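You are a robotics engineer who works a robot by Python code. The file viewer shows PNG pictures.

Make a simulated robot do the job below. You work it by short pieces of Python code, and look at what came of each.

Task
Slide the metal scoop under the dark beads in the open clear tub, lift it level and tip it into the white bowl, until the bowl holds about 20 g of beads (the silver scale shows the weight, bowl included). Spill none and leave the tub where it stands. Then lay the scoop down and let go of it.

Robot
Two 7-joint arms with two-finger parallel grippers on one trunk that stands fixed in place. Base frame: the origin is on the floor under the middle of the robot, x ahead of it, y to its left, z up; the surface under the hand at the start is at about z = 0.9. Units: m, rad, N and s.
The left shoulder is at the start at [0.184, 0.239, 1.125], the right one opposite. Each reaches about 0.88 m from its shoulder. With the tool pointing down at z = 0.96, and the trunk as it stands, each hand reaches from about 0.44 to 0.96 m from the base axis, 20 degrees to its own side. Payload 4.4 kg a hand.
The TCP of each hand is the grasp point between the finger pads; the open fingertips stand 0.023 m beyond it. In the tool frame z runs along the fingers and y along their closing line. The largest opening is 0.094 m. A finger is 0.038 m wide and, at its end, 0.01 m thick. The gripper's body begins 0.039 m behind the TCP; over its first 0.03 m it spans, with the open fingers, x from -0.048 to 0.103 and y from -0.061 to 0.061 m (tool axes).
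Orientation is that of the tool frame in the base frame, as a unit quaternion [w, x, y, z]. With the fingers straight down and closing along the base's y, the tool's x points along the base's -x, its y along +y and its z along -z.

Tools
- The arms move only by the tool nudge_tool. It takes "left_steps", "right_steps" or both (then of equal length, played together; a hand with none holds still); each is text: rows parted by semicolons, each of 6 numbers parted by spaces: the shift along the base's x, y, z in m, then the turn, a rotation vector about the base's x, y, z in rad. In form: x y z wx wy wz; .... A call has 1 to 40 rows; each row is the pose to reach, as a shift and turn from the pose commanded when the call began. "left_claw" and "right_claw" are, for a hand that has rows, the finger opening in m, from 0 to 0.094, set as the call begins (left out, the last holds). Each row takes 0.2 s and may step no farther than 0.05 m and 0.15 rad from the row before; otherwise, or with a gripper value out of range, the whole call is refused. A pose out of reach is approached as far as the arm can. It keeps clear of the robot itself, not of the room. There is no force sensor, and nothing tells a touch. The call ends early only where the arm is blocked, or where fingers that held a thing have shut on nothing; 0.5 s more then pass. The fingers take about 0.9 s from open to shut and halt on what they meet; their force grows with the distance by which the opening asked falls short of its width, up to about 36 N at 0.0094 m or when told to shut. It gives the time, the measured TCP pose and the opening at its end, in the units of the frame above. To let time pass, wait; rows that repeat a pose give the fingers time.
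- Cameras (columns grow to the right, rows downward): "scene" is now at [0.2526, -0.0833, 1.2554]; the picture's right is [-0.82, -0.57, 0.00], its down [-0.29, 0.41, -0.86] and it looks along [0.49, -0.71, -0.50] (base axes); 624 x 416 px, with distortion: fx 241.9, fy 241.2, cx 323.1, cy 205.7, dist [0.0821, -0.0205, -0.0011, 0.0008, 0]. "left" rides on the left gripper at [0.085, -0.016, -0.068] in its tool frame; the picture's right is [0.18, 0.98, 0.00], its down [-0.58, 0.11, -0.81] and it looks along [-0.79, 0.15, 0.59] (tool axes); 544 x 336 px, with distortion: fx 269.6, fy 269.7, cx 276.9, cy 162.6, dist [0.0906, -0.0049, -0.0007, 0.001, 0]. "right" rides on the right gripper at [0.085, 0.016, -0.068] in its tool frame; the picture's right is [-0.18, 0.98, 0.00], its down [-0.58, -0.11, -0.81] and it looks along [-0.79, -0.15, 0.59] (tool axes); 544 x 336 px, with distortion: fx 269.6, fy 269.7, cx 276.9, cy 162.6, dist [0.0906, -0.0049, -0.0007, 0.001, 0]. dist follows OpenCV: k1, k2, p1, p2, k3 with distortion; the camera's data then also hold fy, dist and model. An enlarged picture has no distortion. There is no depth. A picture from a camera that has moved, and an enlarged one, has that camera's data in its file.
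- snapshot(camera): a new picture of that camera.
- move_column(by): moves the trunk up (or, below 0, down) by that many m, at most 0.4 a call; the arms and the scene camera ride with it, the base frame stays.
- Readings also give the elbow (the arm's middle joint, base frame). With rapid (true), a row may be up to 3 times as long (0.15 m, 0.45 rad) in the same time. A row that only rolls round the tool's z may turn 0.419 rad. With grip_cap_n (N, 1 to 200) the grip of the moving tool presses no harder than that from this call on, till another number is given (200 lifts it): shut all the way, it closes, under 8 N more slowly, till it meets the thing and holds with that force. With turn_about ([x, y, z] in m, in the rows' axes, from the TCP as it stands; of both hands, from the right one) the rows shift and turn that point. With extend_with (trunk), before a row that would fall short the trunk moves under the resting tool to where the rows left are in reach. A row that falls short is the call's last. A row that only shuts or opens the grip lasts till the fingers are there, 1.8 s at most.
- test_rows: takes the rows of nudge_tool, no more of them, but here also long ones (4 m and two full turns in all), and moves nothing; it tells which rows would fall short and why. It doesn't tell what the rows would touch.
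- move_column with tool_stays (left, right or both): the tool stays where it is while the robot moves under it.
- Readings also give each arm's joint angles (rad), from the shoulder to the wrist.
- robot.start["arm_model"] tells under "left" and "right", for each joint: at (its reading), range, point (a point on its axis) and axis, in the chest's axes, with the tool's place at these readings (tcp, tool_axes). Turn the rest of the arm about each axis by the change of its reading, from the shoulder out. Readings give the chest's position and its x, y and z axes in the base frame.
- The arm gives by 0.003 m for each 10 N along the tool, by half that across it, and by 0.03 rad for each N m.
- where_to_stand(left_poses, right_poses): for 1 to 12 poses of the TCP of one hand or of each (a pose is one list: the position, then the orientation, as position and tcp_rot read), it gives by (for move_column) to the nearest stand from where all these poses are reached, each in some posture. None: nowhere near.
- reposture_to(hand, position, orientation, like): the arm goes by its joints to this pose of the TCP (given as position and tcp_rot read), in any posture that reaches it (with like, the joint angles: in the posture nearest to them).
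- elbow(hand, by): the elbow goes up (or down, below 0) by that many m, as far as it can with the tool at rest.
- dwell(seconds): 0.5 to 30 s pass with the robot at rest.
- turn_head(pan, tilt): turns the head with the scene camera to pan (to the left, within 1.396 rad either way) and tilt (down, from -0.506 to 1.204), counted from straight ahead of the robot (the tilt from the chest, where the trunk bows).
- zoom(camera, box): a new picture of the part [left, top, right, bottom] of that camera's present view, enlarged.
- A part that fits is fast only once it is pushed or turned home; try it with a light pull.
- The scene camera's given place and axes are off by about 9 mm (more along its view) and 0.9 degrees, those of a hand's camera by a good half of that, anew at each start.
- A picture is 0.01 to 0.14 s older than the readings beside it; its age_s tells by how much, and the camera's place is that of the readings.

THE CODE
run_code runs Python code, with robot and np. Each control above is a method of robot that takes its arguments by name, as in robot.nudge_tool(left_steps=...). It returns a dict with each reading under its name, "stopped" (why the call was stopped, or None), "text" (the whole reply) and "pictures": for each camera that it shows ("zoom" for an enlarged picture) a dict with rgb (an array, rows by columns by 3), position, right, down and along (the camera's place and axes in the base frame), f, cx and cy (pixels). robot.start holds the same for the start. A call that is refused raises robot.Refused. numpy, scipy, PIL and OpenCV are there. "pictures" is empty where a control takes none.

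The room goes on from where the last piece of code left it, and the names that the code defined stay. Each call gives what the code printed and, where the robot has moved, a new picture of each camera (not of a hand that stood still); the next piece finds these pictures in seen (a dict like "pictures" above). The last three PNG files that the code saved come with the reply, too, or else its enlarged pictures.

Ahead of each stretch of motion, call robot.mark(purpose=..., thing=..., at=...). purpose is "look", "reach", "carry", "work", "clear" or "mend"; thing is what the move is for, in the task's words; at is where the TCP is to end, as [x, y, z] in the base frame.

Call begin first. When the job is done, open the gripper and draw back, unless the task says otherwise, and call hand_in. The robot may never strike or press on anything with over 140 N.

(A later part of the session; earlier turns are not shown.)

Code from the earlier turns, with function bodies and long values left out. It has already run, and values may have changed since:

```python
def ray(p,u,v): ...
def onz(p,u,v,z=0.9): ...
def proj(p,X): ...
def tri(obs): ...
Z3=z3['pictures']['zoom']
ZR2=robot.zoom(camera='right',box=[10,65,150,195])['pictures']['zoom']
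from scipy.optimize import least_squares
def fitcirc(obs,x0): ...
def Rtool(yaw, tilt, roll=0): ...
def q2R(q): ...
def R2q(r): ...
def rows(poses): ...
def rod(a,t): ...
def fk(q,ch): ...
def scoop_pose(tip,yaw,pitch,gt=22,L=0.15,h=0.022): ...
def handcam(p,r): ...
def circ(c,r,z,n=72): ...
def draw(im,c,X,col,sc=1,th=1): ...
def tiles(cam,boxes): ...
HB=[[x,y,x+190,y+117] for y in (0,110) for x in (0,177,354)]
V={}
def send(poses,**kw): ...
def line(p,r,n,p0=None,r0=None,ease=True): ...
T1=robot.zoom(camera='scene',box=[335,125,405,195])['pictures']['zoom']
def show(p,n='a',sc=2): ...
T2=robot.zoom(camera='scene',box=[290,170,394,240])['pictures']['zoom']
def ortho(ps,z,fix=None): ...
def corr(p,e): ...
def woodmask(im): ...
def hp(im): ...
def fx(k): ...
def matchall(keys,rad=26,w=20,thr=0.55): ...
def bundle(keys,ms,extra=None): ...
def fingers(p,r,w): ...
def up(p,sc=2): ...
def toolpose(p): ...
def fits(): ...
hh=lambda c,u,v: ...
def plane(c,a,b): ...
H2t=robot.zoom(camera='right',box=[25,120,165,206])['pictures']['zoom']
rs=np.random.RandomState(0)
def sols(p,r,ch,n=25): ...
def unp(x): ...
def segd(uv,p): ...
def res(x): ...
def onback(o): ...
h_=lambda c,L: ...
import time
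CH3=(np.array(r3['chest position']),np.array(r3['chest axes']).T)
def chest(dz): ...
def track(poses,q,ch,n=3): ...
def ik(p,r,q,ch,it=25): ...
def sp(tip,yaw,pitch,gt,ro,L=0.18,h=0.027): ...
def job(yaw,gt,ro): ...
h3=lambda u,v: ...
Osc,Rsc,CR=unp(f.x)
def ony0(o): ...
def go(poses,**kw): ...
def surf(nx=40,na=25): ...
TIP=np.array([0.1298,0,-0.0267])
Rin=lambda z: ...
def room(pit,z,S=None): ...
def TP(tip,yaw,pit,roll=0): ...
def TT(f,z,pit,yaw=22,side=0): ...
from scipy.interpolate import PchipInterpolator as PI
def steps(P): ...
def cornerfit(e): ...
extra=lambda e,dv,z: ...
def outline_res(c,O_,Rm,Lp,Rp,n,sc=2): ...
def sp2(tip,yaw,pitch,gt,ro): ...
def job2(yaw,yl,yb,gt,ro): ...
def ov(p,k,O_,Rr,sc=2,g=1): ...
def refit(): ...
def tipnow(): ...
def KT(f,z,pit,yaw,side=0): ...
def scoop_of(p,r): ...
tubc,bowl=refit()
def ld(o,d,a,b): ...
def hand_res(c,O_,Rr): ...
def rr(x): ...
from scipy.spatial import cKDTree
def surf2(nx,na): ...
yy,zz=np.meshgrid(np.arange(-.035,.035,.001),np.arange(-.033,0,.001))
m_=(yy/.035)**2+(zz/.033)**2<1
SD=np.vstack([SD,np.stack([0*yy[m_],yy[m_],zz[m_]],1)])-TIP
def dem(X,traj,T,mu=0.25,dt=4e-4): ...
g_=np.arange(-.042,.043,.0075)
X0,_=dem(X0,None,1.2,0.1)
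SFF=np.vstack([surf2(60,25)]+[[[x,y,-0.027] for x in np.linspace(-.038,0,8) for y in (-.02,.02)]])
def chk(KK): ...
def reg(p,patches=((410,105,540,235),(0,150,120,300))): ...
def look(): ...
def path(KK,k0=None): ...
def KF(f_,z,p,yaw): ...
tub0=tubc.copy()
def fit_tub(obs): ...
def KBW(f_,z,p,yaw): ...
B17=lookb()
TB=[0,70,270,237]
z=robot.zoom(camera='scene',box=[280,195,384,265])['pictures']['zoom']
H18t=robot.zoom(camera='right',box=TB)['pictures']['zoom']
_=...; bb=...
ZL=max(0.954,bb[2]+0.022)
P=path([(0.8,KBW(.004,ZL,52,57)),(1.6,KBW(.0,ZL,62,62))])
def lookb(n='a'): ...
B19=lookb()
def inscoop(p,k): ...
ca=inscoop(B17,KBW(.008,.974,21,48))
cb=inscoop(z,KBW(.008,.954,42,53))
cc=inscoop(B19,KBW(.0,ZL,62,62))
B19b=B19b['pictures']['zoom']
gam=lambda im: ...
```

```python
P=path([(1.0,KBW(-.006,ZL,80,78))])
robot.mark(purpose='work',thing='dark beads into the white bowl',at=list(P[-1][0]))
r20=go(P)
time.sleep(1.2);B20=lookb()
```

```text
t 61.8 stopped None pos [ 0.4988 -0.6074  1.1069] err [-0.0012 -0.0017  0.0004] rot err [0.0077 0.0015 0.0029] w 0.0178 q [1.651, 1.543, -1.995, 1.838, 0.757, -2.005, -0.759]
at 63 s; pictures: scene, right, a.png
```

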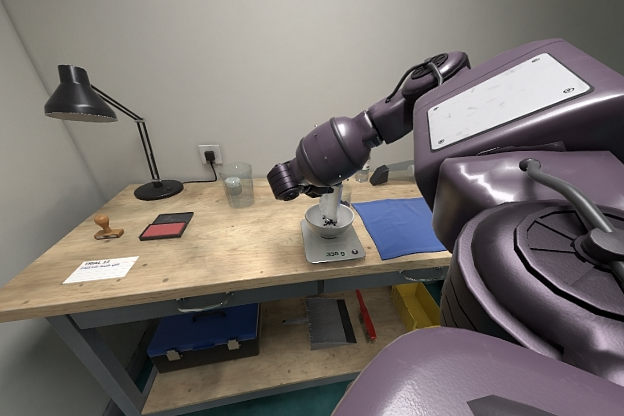

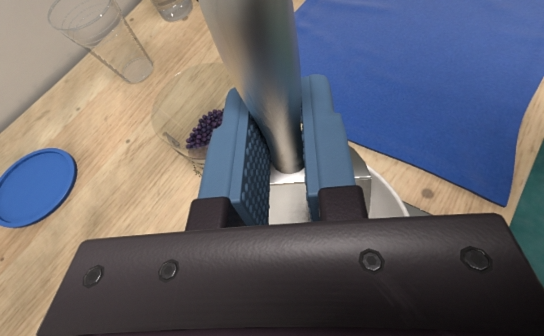

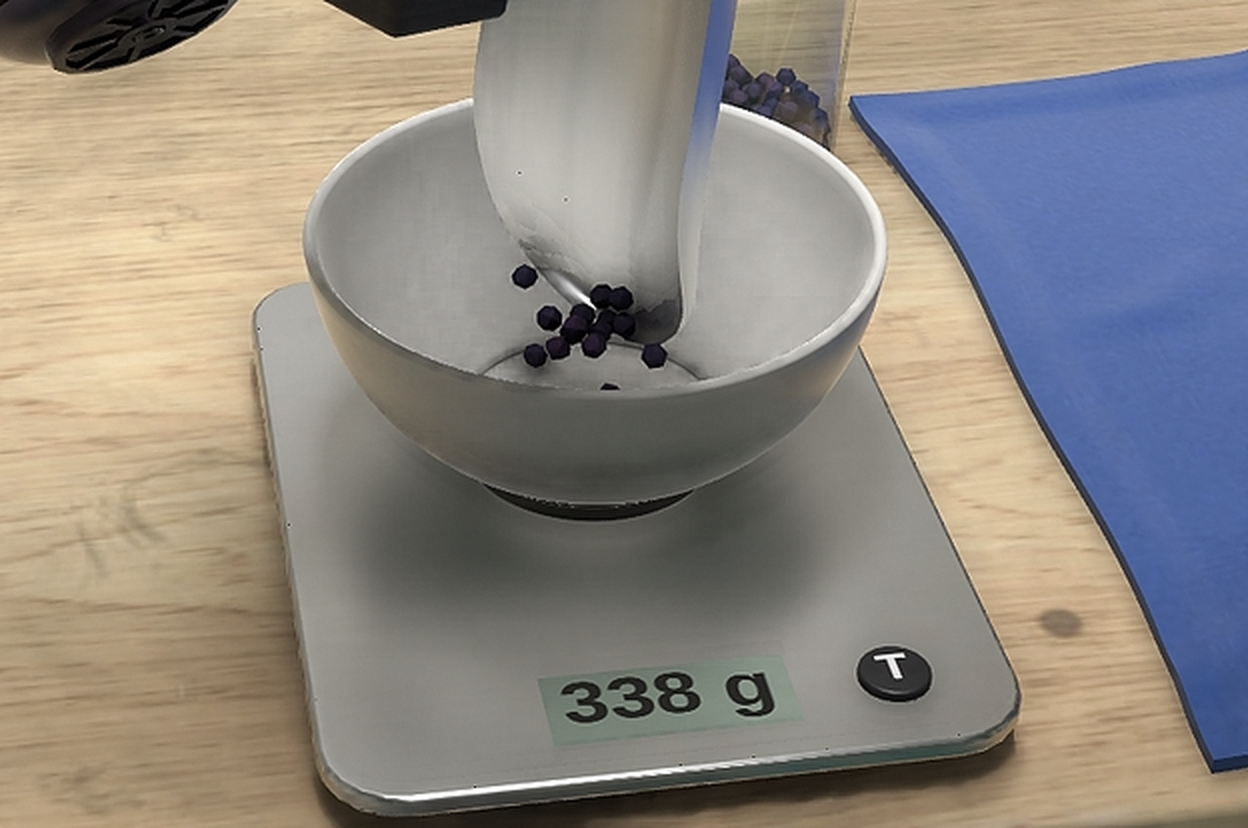

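```python
B20b=lookb()
cd=inscoop(B20b,KBW(-.006,ZL,80,78))
print(tri([hh(ca,488,283),hh(cb,535,251),hh(cc,528,264),hh(cd,524,276)]))
for uv in [(524,276),(549,317),(535,355),(558,347),(594,344),(654,355),(623,325),(601,296),(621,298),(582,316)]:
    o,d=ray(*hh(cd,*uv));print(uv,[(o+d*(x-o[0])/d[0])*1000 for x in (0.118,0.125)])
for p,y,ro in [(90,90,0),(92,95,0),(98,100,0),(105,105,0)]:
    k=KBW(-.012,ZL+.003,p,y);k[5]=ro;P=path([(1.0,k)],KBW(-.006,ZL,80,78))
    o=track(P,np.array(r20['right_joint angles']),CH3,2)[-1];x,Rm,Pj,Ax=fk(o[0],CH3)
    print(p,y,ro,robot.test_rows(right_steps=rows(P))['text'],o[0],Pj[5])
show(robot.zoom(camera='scene',box=[230,110,460,263])['pictures']['zoom'],'b')
```

```text
(array([ 0.1188, -0.0177, -0.0116]), [0.0013894375742786545, 0.00017570837706600527, 0.0013331278202041226, 0.0007701328540454707])
(524, 276) [array([118.    , -17.8079, -10.8274]), array([125.    , -27.6436, -21.3328])]
(549, 317) [array([118.    ,   2.5135,  -0.6677]), array([125.    ,  -6.8884, -10.9562])]
(535, 355) [array([118.    ,  15.844 ,  16.7851]), array([125.    ,   6.7267,   6.8692])]
(558, 347) [array([118.    ,  15.5699,   8.5784]), array([125.    ,   6.4468,  -1.5127])]
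(594, 344) [array([118.    ,  18.8658,  -0.8895]), array([125.    ,   9.8131, -11.1827])]
(654, 355) [array([118.    ,  30.6082, -10.6687]), array([125.    ,  21.8062, -21.1707])]
(623, 325) [array([118.    ,  15.0139, -15.0948]), array([125.    ,   5.879 , -25.6913])]
(601, 296) [array([118.    ,   0.4092, -21.464 ]), array([125.    ,  -9.0375, -32.1965])]
(621, 298) [array([118.    ,   3.7839, -25.5176]), array([125.    ,  -5.5908, -36.3367])]
(582, 316) [array([118.    ,   6.2338,  -8.8815]), array([125.    ,  -3.0886, -19.3453])]
90 90 0 every row is in reach [ 1.792   1.4737 -2.2639  1.938   0.5815 -2.0071 -0.6874] [ 0.4992 -0.4234  1.1089]
92 95 0 every row is in reach [ 1.733   1.5054 -2.2078  1.9868  0.4515 -2.0071 -0.7243] [ 0.4835 -0.419   1.1022]
98 100 0 every row is in reach [ 1.8066  1.4397 -2.3759  2.0269  0.3882 -2.0071 -0.6339] [ 0.4654 -0.4072  1.0813]
105 105 0 right hand would fall short: row 4, 5 (row 4: joint 3, 6 at its end (1 is at the shoulder); short by 0.009 m and 0.087 rad; another posture of the arm reaches the last pose; with extend_with the robot looks for a place from which the rows are in reach) [ 1.8811  1.3124 -2.5656  2.0547  0.389  -2.0071 -0.467 ] [ 0.4498 -0.3922  1.0592]
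at 66 s; pictures: scene, a.png, b.png
```

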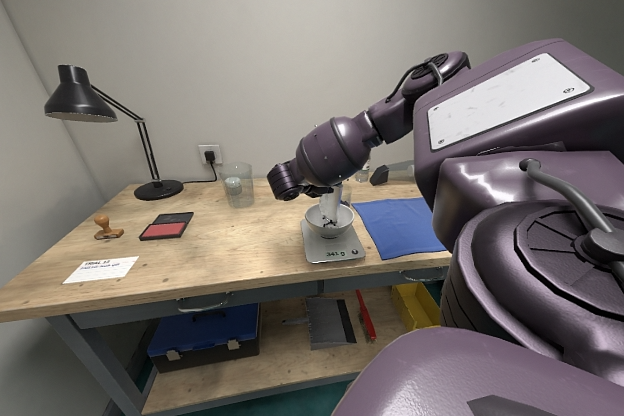

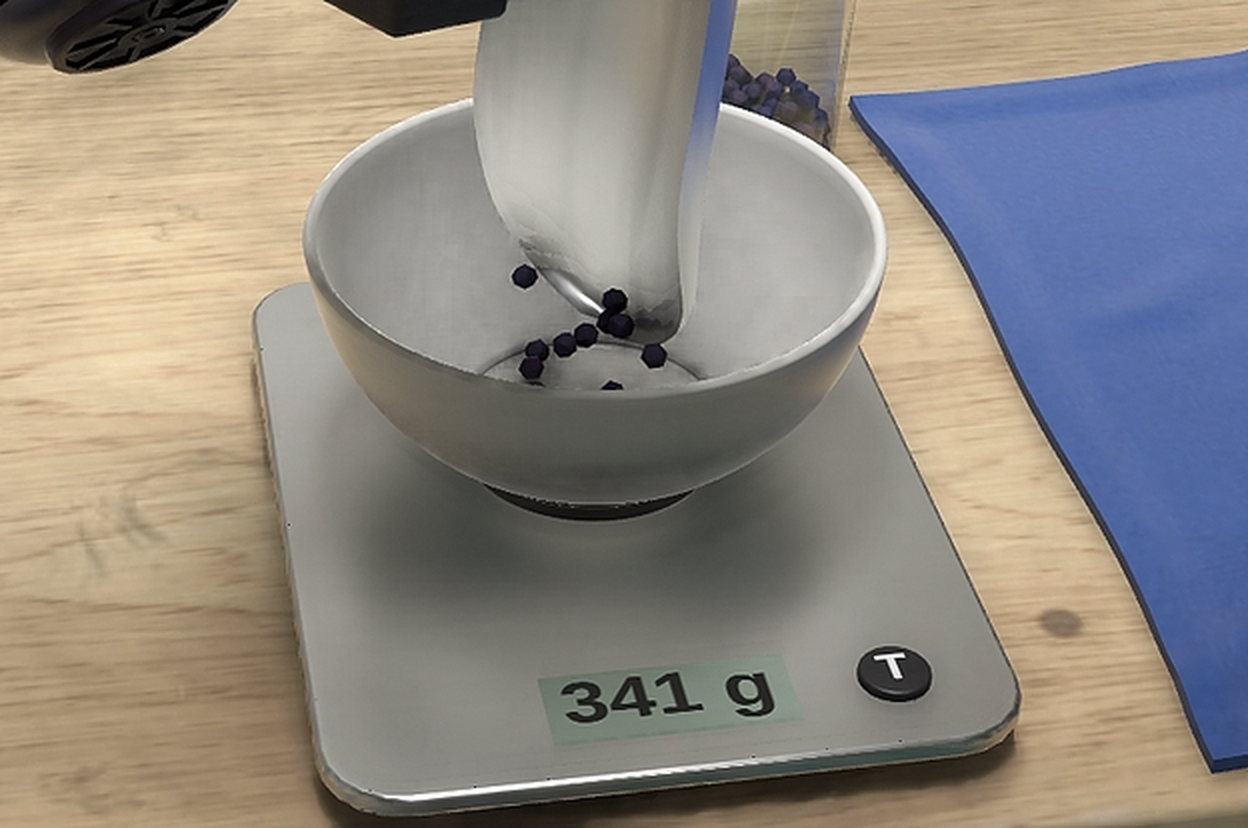

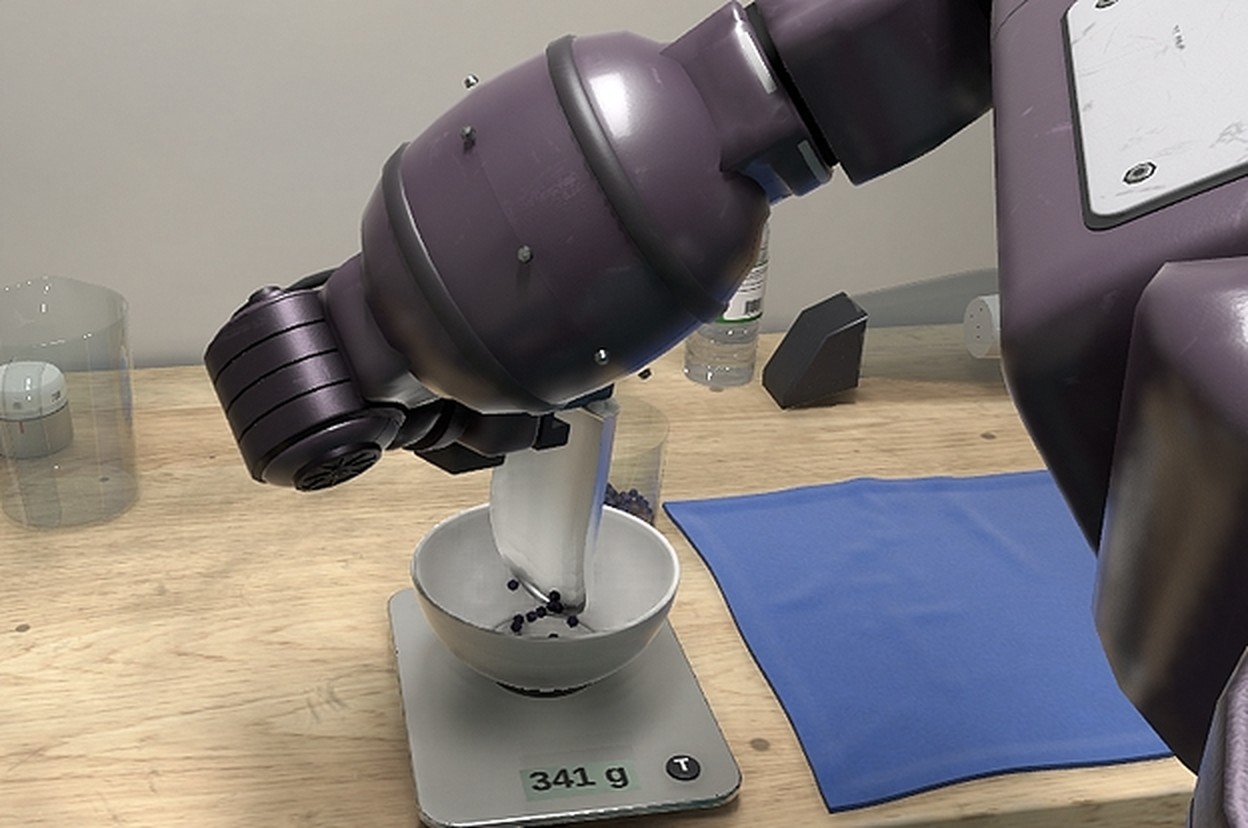

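```python
for a,b_,c_ in [((474,329),(539,319),(568,326)),((483,339),(549,331),(580,336)),((498,351),(570,341),(597,340)),((516,355),(588,345),(615,346)),((511,323),(565,310),(580,309)),((536,350),(609,336),(631,338))]:
    X,_=tri([hh(ca,*a),hh(cb,*b_),hh(cc,*c_)]);print(X*1000,np.round(np.array(_)*1000,1))
keys=['h0','h1','h2','h3','h7','h8','h12','h17','h18','s0','s2','s12']
import io,contextlib
with contextlib.redirect_stdout(io.StringIO()): ms=matchall(keys,8)
E2,Z2_,DV2=bundle(keys,ms,extra);print(E2,Z2_,DV2['h17'],DV2['h18'])
c18=corr(H18t,E2['h']+DV2['h18'])
print(fitcirc([(c18,(u+.5)/3-.5,(v+.5)/3-.5) for u,v in [(500,89),(340,146),(232,268),(204,420),(225,550),(400,812),(650,902),(860,810),(955,560),(925,400),(830,245)]],tubc),tubc)
print(fitcirc(h_(corr(T1,E2['s']+DV2['s0']),[(380,435),(793,462),(567,516),(592,381)])+h_(corr(T2,E2['s']+DV2['s2']),[(418,215),(773,222),(587,295),(608,143)])+h_(corr(ZR2,E2['h']+DV2['h0']),[(232,385),(562,364),(320,320)])+h_(corr(H2t,E2['h']+DV2['h2']),[(143,480),(535,440),(300,413),(460,630)]),tub0)[0],tub0)
```

```text
[128.3554  -2.2062 -17.9034] [0.8 0.9 1.6]
[127.1307   5.6314 -17.0452] [0.4 1.1 1.2]
[124.344   12.0676 -18.5856] [0.4 0.7 0.4]
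[119.5184  24.3894 -14.1   ] [0.3 0.7 0.4]
[117.5556  12.6489  -9.4656] [1.2 1.9 1.2]
[112.9266  32.2382 -10.3307] [0.3 0.4 0.6]

median mm 0.05947008232565221 sd [0.0004 0.0006 0.0006 0.0006 0.0011 0.0009 0.001  0.0007 0.0011 0.0009
 0.0014 0.0011 0.0008]
{'h': array([-0.0022, -0.0013,  0.0036, -0.0048, -0.0059, -0.0069]), 's': array([-0.004 , -0.001 , -0.0015,  0.0042, -0.0074, -0.0156])} 0.9018756722140178 [-0.0003  0.001   0.0003 -0.0016  0.0007 -0.0012] [-0.     -0.0003 -0.0007  0.0005 -0.0009  0.0006]
(array([ 0.6078, -0.7764,  0.9488,  0.066 ]), array([ 0.9, -2. ,  0.3, -0.6, -0.9,  1.8,  1.9, -2.5, -0.9,  0.9,  1.3])) [ 0.576  -0.7587  0.9902  0.0546]
[ 0.5704 -0.7635  0.9897  0.0545] [ 0.5711 -0.7634  0.9902  0.0546]
at 66 s; pictures: none, as the robot has not moved
```

```python
c18=corr(H18t,E2['h']+DV2['h18'])
X_=np.array([onz(c18,(u+.5)/3-.5,(v+.5)/3-.5,0.9897)[:2] for u,v in [(500,89),(340,146),(232,268),(204,420),(225,550),(400,812),(650,902),(860,810),(955,560),(925,400),(830,245)]])
f=least_squares(lambda c:(np.linalg.norm(X_-c[:2],axis=1)-c[2])*1000,[*tubc[:2],0.054]);print(f.x,np.round(f.fun,1),'moved',f.x[:2]-[0.5704,-0.7635])
tubc[:2]=tub0[:2]+f.x[:2]-[0.5704,-0.7635]
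def wall(n1,n2):
    ss=np.r_[0,np.cumsum(np.linalg.norm(np.diff(CR[2:,:2],axis=0),axis=1))];W=[]
    for s_ in np.linspace(0,ss[-1],n1):
        p=np.array([np.interp(s_,ss,CR[2:,j]) for j in range(3)])
        if p[2]>-0.008: continue
        nn=np.array([p[0]-0.09,p[1],0]);nn/=np.linalg.norm(nn)
        for h in np.linspace(0,-0.008-p[2],n2):
            q=p+nn*h*0.2+[0,0,h];W+=[q,q*[1,-1,1]]
    return np.array(W)
SD=np.vstack([SD,wall(110,28)-TIP]);tree=cKDTree(SD);SFF=np.vstack([SFF,wall(30,4)])
lo=SD.min(0)-0.006;sh=np.ceil((SD.max(0)+0.006-lo)/0.0007).astype(int)
G=np.stack(np.meshgrid(*[lo[i]+0.0007*np.arange(sh[i]) for i in range(3)],indexing='ij'),-1).reshape(-1,3)
_,NI=tree.query(G,distance_upper_bound=0.0045);NI=np.where(NI>=len(SD),-1,NI).reshape(sh);del G
K1=np.array([[0,-.015,.032,65],[.8,-.011,.010,68],[1.4,.001,.0035,64],[2.2,.02,.003,55],[3.0,.028,.0055,48.5],[3.8,.034,.018,42.5],[4.4,.040,.036,32.5],[5.0,.0425,.054,22.5],[5.4,.040,.063,18],[6,.031,.070,15.5]]);chk(K1)
X1,o=dem(X0,PI(K1[:,0],K1[:,1:]),6.0,0.25);print([(a,float(b)) for a,b in o],(X1[:,2]>0.05).sum())
Xb=X1[X1[:,2]<0.05]
K2=np.array([[0,-.016,.032,68],[.8,-.013,.009,71],[1.2,-.007,.003,71],[2.4,.013,.003,69],[3.0,.019,.007,60],[3.6,.024,.018,49],[4.2,.027,.038,36],[4.8,.028,.058,24]]);chk(K2)
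X2,o=dem(Xb,PI(K2[:,0],K2[:,1:]),4.8,0.25);print([(a,float(b)) for a,b in o],(X2[:,2]>0.045).sum())
```

```text
[ 0.5753 -0.7583  0.0543] [ 0.3 -0.5  0.2 -0.2 -0.4  0.6  0.4 -0.8 -0.3  0.2  0.4] moved [0.0049 0.0052]
t0.0 f-15 z32 p65 near 9.2 far 43.3 low 32.3
t0.8 f-11 z10 p68 near 7.2 far 36.3 low 10.3
t1.4 f1 z4 p64 near 8.6 far 25.1 low 3.8
t2.2 f20 z3 p55 near 8.3 far 9.5 low 3.2
t3.0 f28 z6 p48 near 1.7 far 3.5 low 5.7
t3.8 f34 z18 p42 near 3.6 far 0.1 low 18.2
t4.4 f40 z36 p32 near 3.4 far -2.3 low 36.2
t5.0 f42 z54 p22 near 2.9 far -0.8 low 54.1
t5.4 f40 z63 p18 near 3.0 far 3.7 low 62.4
t6.0 f31 z70 p16 near 3.4 far 16.4 low 68.7
[(0, 0.0), (2, 0.1), (14, 0.2), (21, 0.6), (30, 0.6), (33, 0.5), (31, 0.3), (31, 0.1), (28, 0.0), (28, 0.0), (28, 0.0), (28, 0.0), (28, 0.0), (28, 0.0), (28, 0.0)] 28
t0.0 f-16 z32 p68 near 11.2 far 43.3 low 32.3
t0.8 f-13 z9 p71 near 9.3 far 37.1 low 9.3
t1.2 f-7 z3 p71 near 12.6 far 30.6 low 3.3
t2.4 f13 z3 p69 near 28.3 far 11.3 low 3.3
t3.0 f19 z7 p60 near 19.1 far 8.9 low 7.3
t3.6 f24 z18 p49 near 9.8 far 8.4 low 18.2
t4.2 f27 z38 p36 near 4.6 far 10.0 low 38.2
t4.8 f28 z58 p24 near 4.1 far 13.6 low 58.1
[(0, 0.0), (2, 0.1), (20, 0.6), (20, 0.6), (28, 0.6), (31, 0.3), (20, 0.3), (10, 0.0), (8, 0.0), (8, 0.0), (8, 0.0)] 8
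at 66 s; pictures: none, as the robot has not moved
```

```python
K3=np.array([[0,-.016,.032,68],[.8,-.014,.009,70],[1.2,-.007,.003,70],[2.2,.012,.003,64],[3.0,.025,.005,53],[3.4,.028,.012,46],[4.0,.032,.028,38],[4.6,.036,.046,28],[5.2,.034,.064,19.5],[5.6,.028,.074,14]]);chk(K3)
K4=np.array([[0,-.016,.032,68],[.8,-.014,.009,70],[1.2,-.005,.003,67],[2.0,.013,.0025,57],[2.8,.026,.005,50],[3.4,.029,.016,43.5],[4.0,.032,.030,36.5],[4.6,.036,.046,28],[5.2,.034,.064,19.5],[5.6,.028,.074,14]]);chk(K4)
for KK in (K3,K4):
    for mu in (0.22,0.35):
        X2,o=dem(Xb,PI(KK[:,0],KK[:,1:]),5.6,mu);print(mu,[(a,float(b)) for a,b in o],(X2[:,2]>0.045).sum())
```

```text
t0.0 f-16 z32 p68 near 11.2 far 43.3 low 32.3
t0.8 f-14 z9 p70 near 7.0 far 38.5 low 9.3
t1.2 f-7 z3 p70 near 11.1 far 30.9 low 3.3
t2.2 f12 z3 p64 near 18.5 far 14.1 low 3.3
t3.0 f25 z5 p53 near 9.8 far 5.3 low 5.2
t3.4 f28 z12 p46 near 2.6 far 4.7 low 12.2
t4.0 f32 z28 p38 near 2.3 far 3.8 low 28.2
t4.6 f36 z46 p28 near 2.3 far 3.6 low 46.2
t5.2 f34 z64 p20 near 4.7 far 9.3 low 63.7
t5.6 f28 z74 p14 near 4.6 far 20.0 low 72.4
t0.0 f-16 z32 p68 near 11.2 far 43.3 low 32.3
t0.8 f-14 z9 p70 near 7.0 far 38.5 low 9.3
t1.2 f-5 z3 p67 near 8.6 far 30.0 low 3.3
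t2.0 f13 z2 p57 near 5.1 far 15.7 low 2.7
t2.8 f26 z5 p50 near 3.6 far 5.1 low 5.2
t3.4 f29 z16 p44 near 1.1 far 4.7 low 16.2
t4.0 f32 z30 p36 near 1.3 far 4.3 low 30.2
t4.6 f36 z46 p28 near 2.3 far 3.6 low 46.2
t5.2 f34 z64 p20 near 4.7 far 9.3 low 63.7
t5.6 f28 z74 p14 near 4.6 far 20.0 low 72.4
0.22 [(0, 0.0), (3, 0.1), (18, 0.7), (19, 0.5), (18, 0.5), (19, 0.4), (15, 0.3), (13, 0.2), (12, 0.0), (13, 0.0), (13, 0.0), (9, 0.0), (7, 0.1)] 7
0.35 [(0, 0.0), (3, 0.2), (19, 0.7), (22, 0.6), (18, 0.3), (23, 0.3), (21, 0.4), (18, 0.2), (16, 0.0), (16, 0.0), (16, 0.0), (11, 0.1), (10, 0.1)] 10
0.22 [(0, 0.0), (3, 0.1), (13, 0.6), (15, 0.6), (16, 0.4), (11, 0.5), (13, 0.4), (7, 0.2), (7, 0.0), (6, 0.0), (7, 0.0), (4, 0.0), (2, 0.0)] 2
0.35 [(0, 0.0), (3, 0.2), (15, 0.7), (14, 0.7), (13, 0.4), (18, 0.4), (16, 0.4), (11, 0.1), (10, 0.0), (10, 0.0), (12, 0.0), (5, 0.0), (3, 0.1)] 3
at 66 s; pictures: none, as the robot has not moved
```

```python
def wall(n1,n2,top=-0.004,lean=0.1):
    ss=np.r_[0,np.cumsum(np.linalg.norm(np.diff(CR[2:,:2],axis=0),axis=1))];W=[]
    for s_ in np.linspace(0,ss[-1],n1):
        p=np.array([np.interp(s_,ss,CR[2:,j]) for j in range(3)])
        if p[2]>top: continue
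        nn=np.array([p[0]-0.09,p[1],0]);nn/=np.linalg.norm(nn)
        for h in np.linspace(0,top-p[2],n2):
            q=p+nn*h*lean+[0,0,h];W+=[q,q*[1,-1,1]]
    return np.array(W)
SD=np.vstack([surf2(200,130),np.stack([0*yy[m_],yy[m_],zz[m_]],1),wall(110,34)])-TIP;tree=cKDTree(SD)
SFF=np.vstack([surf2(80,25),wall(30,4),[[x,y,-0.025] for x in np.linspace(-.038,0,8) for y in (-.02,.02)]])
lo=SD.min(0)-0.006;sh=np.ceil((SD.max(0)+0.006-lo)/0.0007).astype(int)
G=np.stack(np.meshgrid(*[lo[i]+0.0007*np.arange(sh[i]) for i in range(3)],indexing='ij'),-1).reshape(-1,3)
_,NI=tree.query(G,distance_upper_bound=0.0045);NI=np.where(NI>=len(SD),-1,NI).reshape(sh);del G
X0=np.array([[x,y,z] for z in np.arange(.004,.04,.0075) for x in g_ for y in g_ if np.hypot(x,y)<.043]);X0=X0[np.argsort(X0[:,2]+rs.rand(len(X0))*0.001)][:385];X0+=rs.randn(*X0.shape)*0.00015
X0,_=dem(X0,None,1.2,0.12);print(np.percentile(X0[:,2],[50,80,95,100]))
X1,o=dem(X0,PI(K1[:,0],K1[:,1:]),5.2,0.4);print([(a,float(b)) for a,b in o],(X1[:,2]>0.045).sum())
Xb=X1[X1[:,2]<0.045]
K5=np.array([[0,-.022,.032,74],[.8,-.028,.008,79],[1.2,-.022,.002,80],[2.6,.012,.002,79],[3.2,.021,.003,64],[3.6,.026,.008,52],[4.0,.029,.021,43],[4.6,.034,.042,31],[5.2,.034,.064,19.5]]);chk(K5)
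K6=np.array([[0,-.020,.032,70],[.8,-.020,.008,73],[1.2,-.013,.002,73],[2.6,.015,.002,71],[3.2,.024,.003,59],[3.6,.0275,.008,50],[4.0,.030,.021,42.5],[4.6,.035,.042,31],[5.2,.034,.064,19.5]]);chk(K6)
for KK in (K3,K5,K6):
    X2,o=dem(Xb,PI(KK[:,0],KK[:,1:]),5.2,0.4);print([(a,float(b)) for a,b in o],(X2[:,2]>0.045).sum())
```

```text
[0.0089 0.0137 0.0157 0.0197]
[(0, 0.0), (7, 0.1), (27, 0.5), (37, 0.6), (49, 0.7), (48, 0.6), (48, 0.5), (47, 0.2), (44, 0.0), (43, 0.0), (43, 0.0), (43, 0.0), (43, 0.0)] 43
t0.0 f-22 z32 p74 near 12.0 far 43.7 low 32.3
t0.8 f-28 z8 p79 near 6.5 far 44.8 low 8.3
t1.2 f-22 z2 p80 near 12.6 far 37.7 low 2.3
t2.6 f12 z2 p79 near 44.5 far 4.2 low 2.3
t3.2 f21 z3 p64 near 26.0 far 2.1 low 3.3
t3.6 f26 z8 p52 near 9.9 far 2.5 low 8.2
t4.0 f29 z21 p43 near 4.1 far 3.5 low 21.2
t4.6 f34 z42 p31 near 3.1 far 4.0 low 42.2
t5.2 f34 z64 p20 near 4.4 far 9.7 low 63.7
t0.0 f-20 z32 p70 near 10.1 far 43.3 low 32.3
t0.8 f-20 z8 p73 near 5.5 far 39.8 low 8.3
t1.2 f-13 z2 p73 near 9.8 far 32.2 low 2.3
t2.6 f15 z2 p71 near 33.3 far 5.2 low 2.3
t3.2 f24 z3 p59 near 18.8 far 1.1 low 3.3
t3.6 f28 z8 p50 near 7.3 far 1.7 low 8.2
t4.0 f30 z21 p42 near 3.1 far 2.7 low 21.2
t4.6 f35 z42 p31 near 3.6 far 3.0 low 42.2
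t5.2 f34 z64 p20 near 4.4 far 9.7 low 63.7
[(0, 0.0), (7, 0.0), (20, 0.6), (23, 0.5), (21, 0.5), (25, 0.4), (27, 0.7), (20, 0.5), (18, 0.1), (18, 0.0), (18, 0.1), (18, 0.0), (18, 0.0)] 18
[(0, 0.0), (20, 0.1), (80, 1.1), (85, 1.2), (88, 0.9), (93, 0.9), (86, 0.8), (78, 0.3), (76, 0.1), (76, 0.0), (76, 0.0), (70, 0.1), (62, 0.1)] 62
[(0, 0.0), (9, 0.1), (36, 0.8), (43, 0.8), (48, 0.6), (54, 0.7), (54, 0.6), (48, 0.6), (44, 0.1), (42, 0.0), (42, 0.0), (42, 0.0), (42, 0.0)] 42
at 66 s; pictures: none, as the robot has not moved
```

```python
P=path([(0.8,KBW(0,0.965,62,66)),(1.4,KBW(0,0.995,50,58)),(1.8,KBW(0,1.010,47,55)+[0.006,-0.012,0,0,0,0]),(3.2,KF(-.012,.106,47,50)+[-0.005,0.011,0,0,0,0]),(3.8,KF(-.014,.088,52,51)),(4.4,KF(-.017,.06,62,54)),(5.0,KF(-.020,.034,71,57))],KBW(-.006,ZL,80,78))
S2K=[(0.8,KF(-.021,.009,74.5,58)),(1.4,KF(-.013,.003,74.5,58)),(2.8,KF(.013,.003,72,57)),(3.4,KF(.021,.004,60,52)),(4.0,KF(.0255,.009,51,47)),(4.6,KF(.0285,.022,43,44))]
print(steps(P).max(0),robot.test_rows(right_steps=rows(P[3::4]+path(S2K,KF(-.020,.034,71,57))))['text'])
robot.mark(purpose='reach',thing='dark beads in the open clear tub',at=list(P[-1][0]))
r21=go(P);G21=look();B21=lookb('c')
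```

```text
[0.0283 0.0988] every row is in reach
t 71.0 stopped None pos [ 0.5496 -0.7954  1.0908] err [-0.0023  0.0007  0.002 ] rot err [ 0.0005 -0.006   0.004 ] w 0.0178 q [1.466, 1.295, -1.974, 0.82, 1.059, -1.611, -1.096]
shift [[0.699999988079071, -1.100000023841858]]
at 72 s; pictures: scene, right, a.png, b.png, c.png
```

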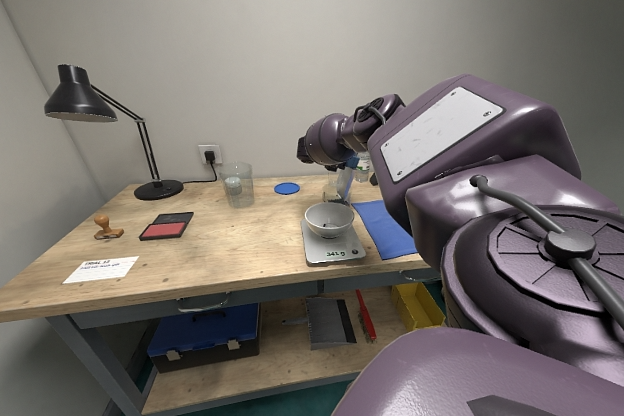

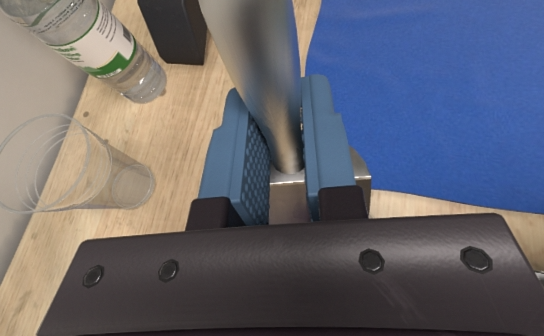

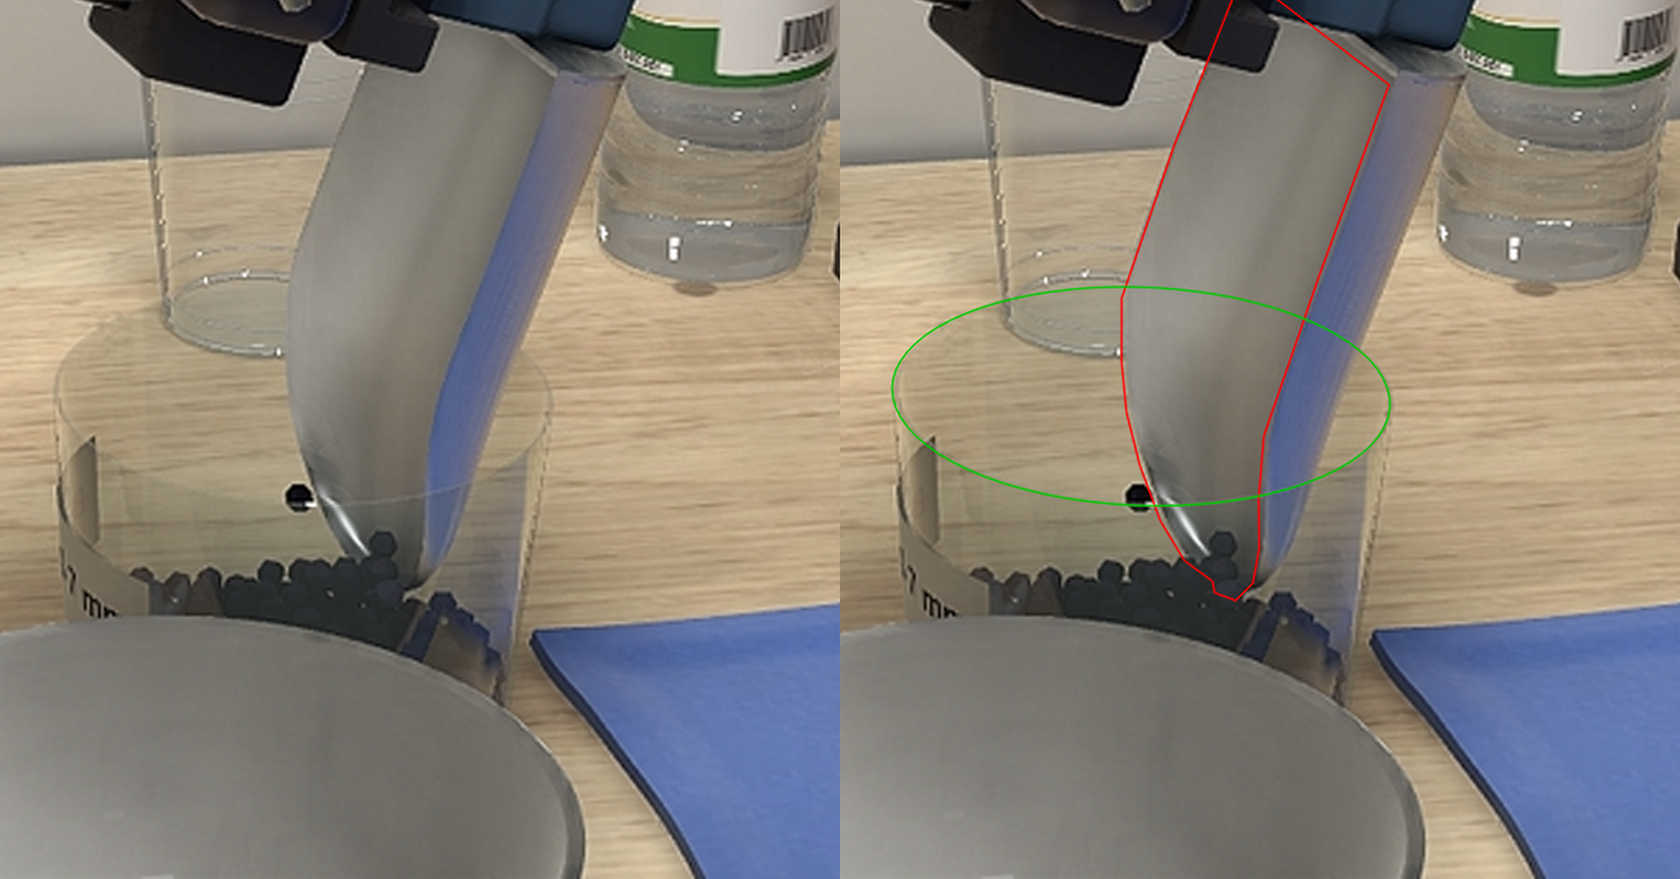

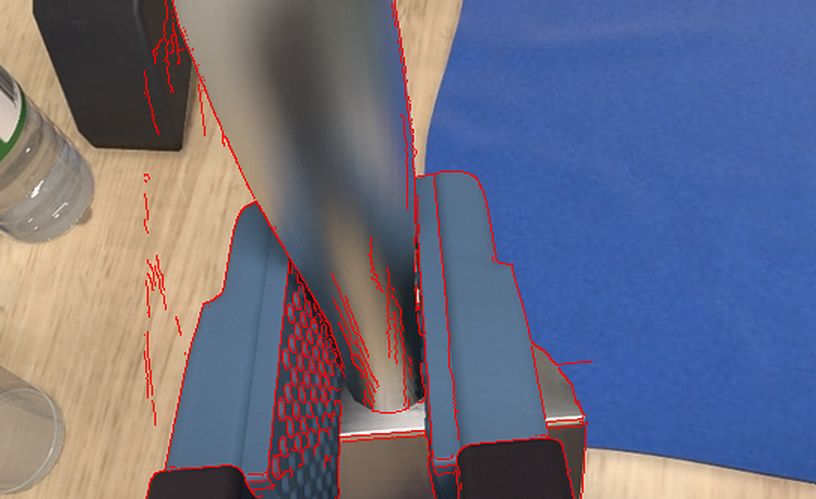

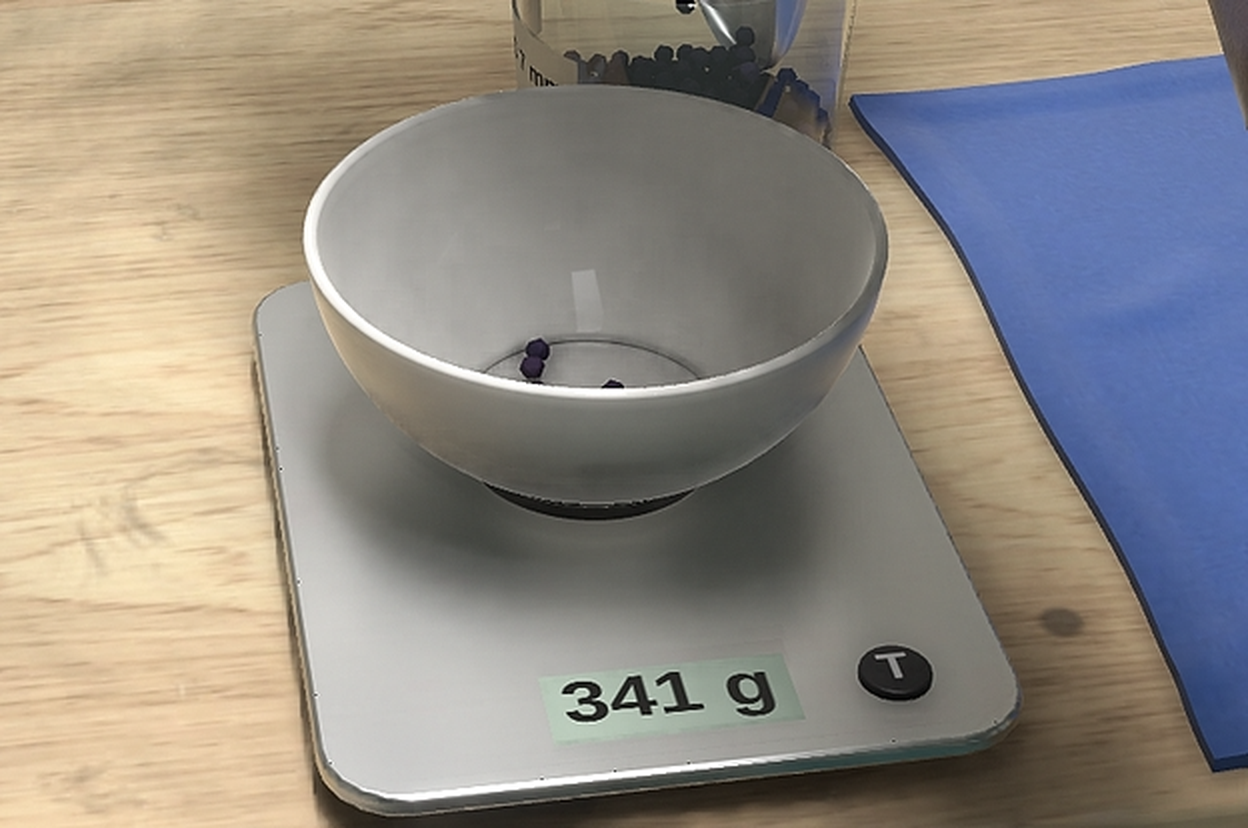

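```python
P=path([(0.8,KF(-.021,.009,74.5,58)),(1.4,KF(-.013,.003,74.5,58)),(2.8,KF(.012,.003,72,57)),(3.4,KF(.020,.004,61,52)),(4.0,KF(.024,.012,52,47))])
robot.mark(purpose='work',thing='dark beads in the open clear tub',at=list(P[-1][0]))
r22=go(P);G22=look()
H22=robot.zoom(camera='right',box=[320,140,460,226])['pictures']['zoom']
im=np.clip(up(H22)*1.5,0,255).astype(np.uint8);c=fx('h')(H22);draw(im,c,circ(tubc,tubc[3],tubc[2]),(0,200,0),2);show(im,'c',1)
```

```text
t 76.4 stopped None pos [ 0.5416 -0.7951  1.0496] err [-0.0016 -0.0011 -0.0009] rot err [ 0.0012 -0.0039 -0.0001] w 0.0178 q [1.365, 1.269, -1.817, 0.653, 1.335, -1.569, -1.122]
shift [[0.10000000149011612, 0.10000000149011612]]
at 77 s; pictures: scene, right, a.png, b.png, c.png
```

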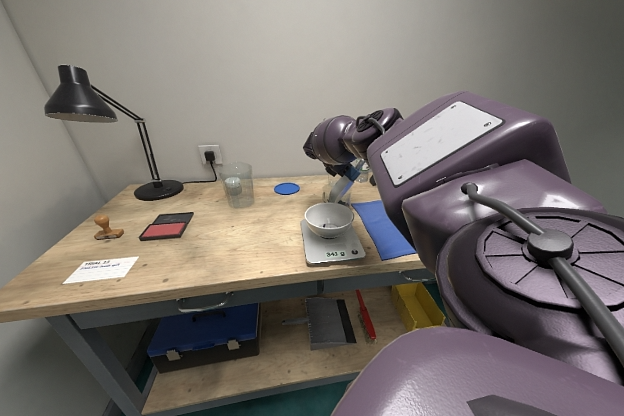

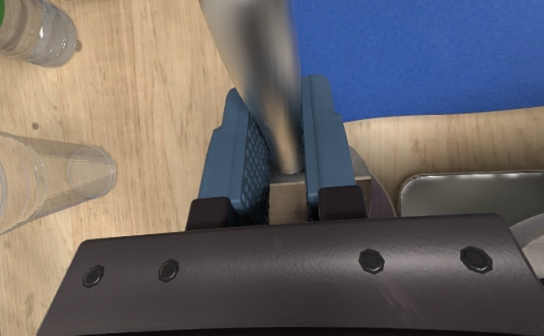

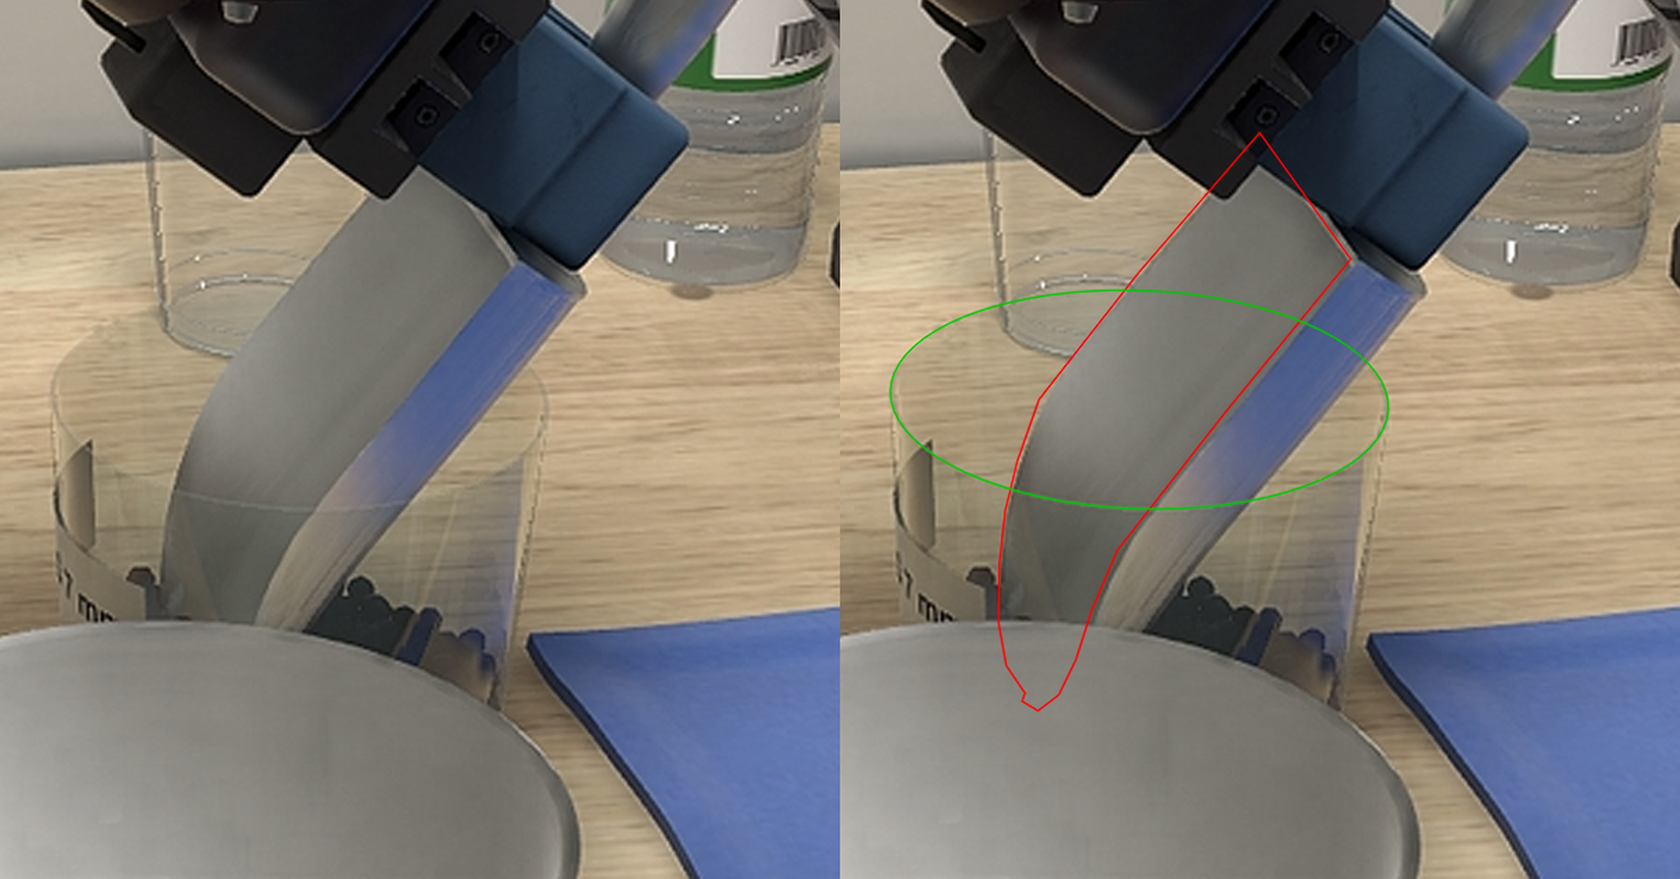

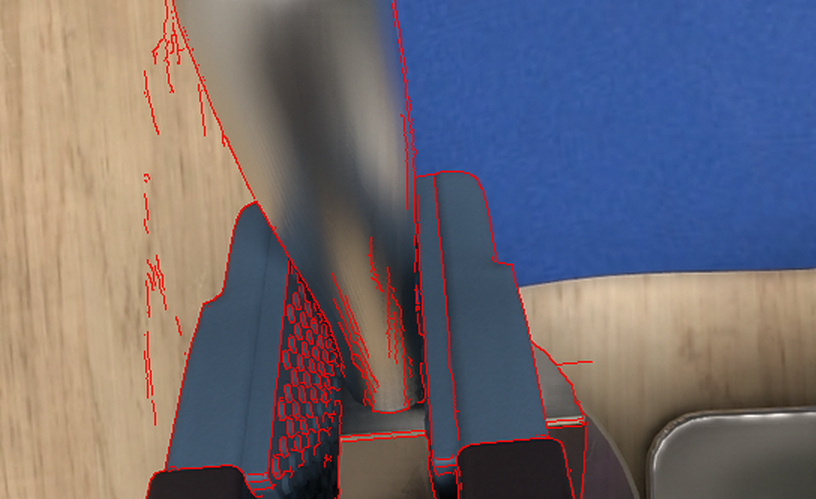

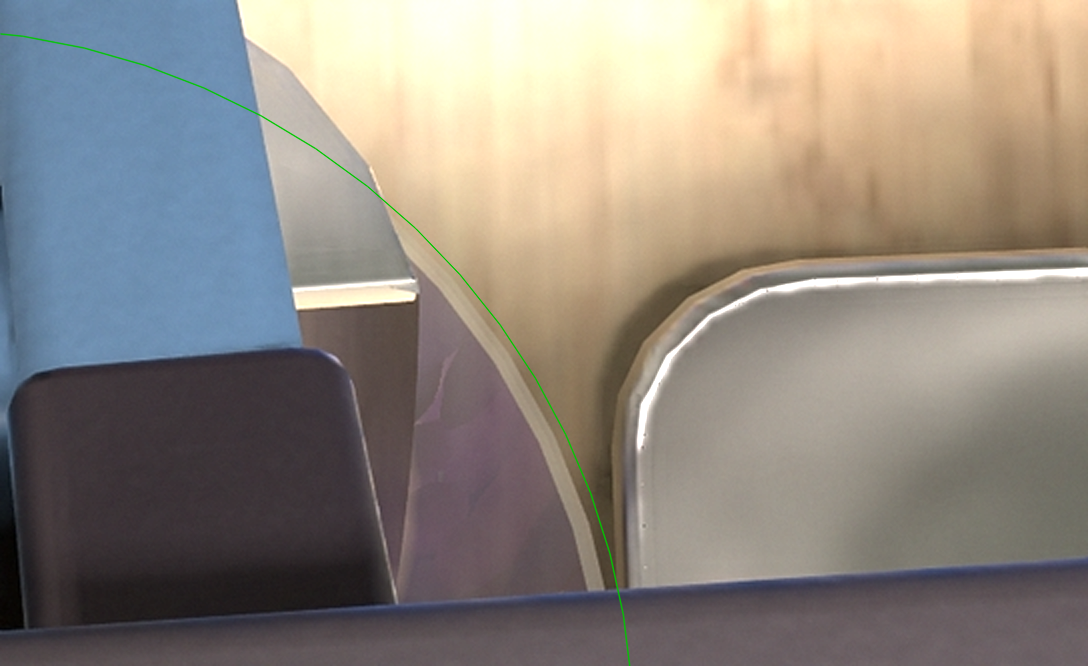

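```python
KL=[(0.6,(.029,.025,42.5,44)),(1.2,(.034,.044,31,41)),(1.8,(.033,.064,20,38)),(2.4,(.027,.078,12,37)),(3.0,(.023,.094,3.5,36)),(3.4,(.020,.112,-3,35)),(4.0,(.016,.138,-10,34))]
chk([(t,*k[:3]) for t,k in KL])
P=path([(t,KF(*k)) for t,k in KL])
robot.mark(purpose='work',thing='dark beads in the metal scoop',at=list(P[-1][0]))
r23=go(P);time.sleep(1.5);G23=look();show(G23,'a');show(up(G23)[180:460,380:920],'c',2.6)
```

```text
t0.6 f29 z25 p42 near 6.3 far 4.0 low 25.2
t1.2 f34 z44 p31 near 4.3 far 4.2 low 44.2
t1.8 f33 z64 p20 near 5.1 far 10.5 low 63.9
t2.4 f27 z78 p12 near 5.4 far 24.1 low 75.9
t3.0 f23 z94 p4 near 62.5 far 977.0 low 89.3
t3.4 f20 z112 p-3 near 17.8 far 980.0 low 98.7
t4.0 f16 z138 p-10 near 17.7 far 984.0 low 109.1
t 81.8 stopped None pos [ 0.4624 -0.836   1.0414] err [-0.0007 -0.0012  0.0001] rot err [-0.0001 -0.0059 -0.0022] w 0.0178 q [0.991, 1.635, -1.414, 0.717, 2.313, -1.262, -1.403]
shift [[-0.20000000298023224, -0.4000000059604645]]
at 84 s; pictures: scene, right, b.png, a.png, c.png
```

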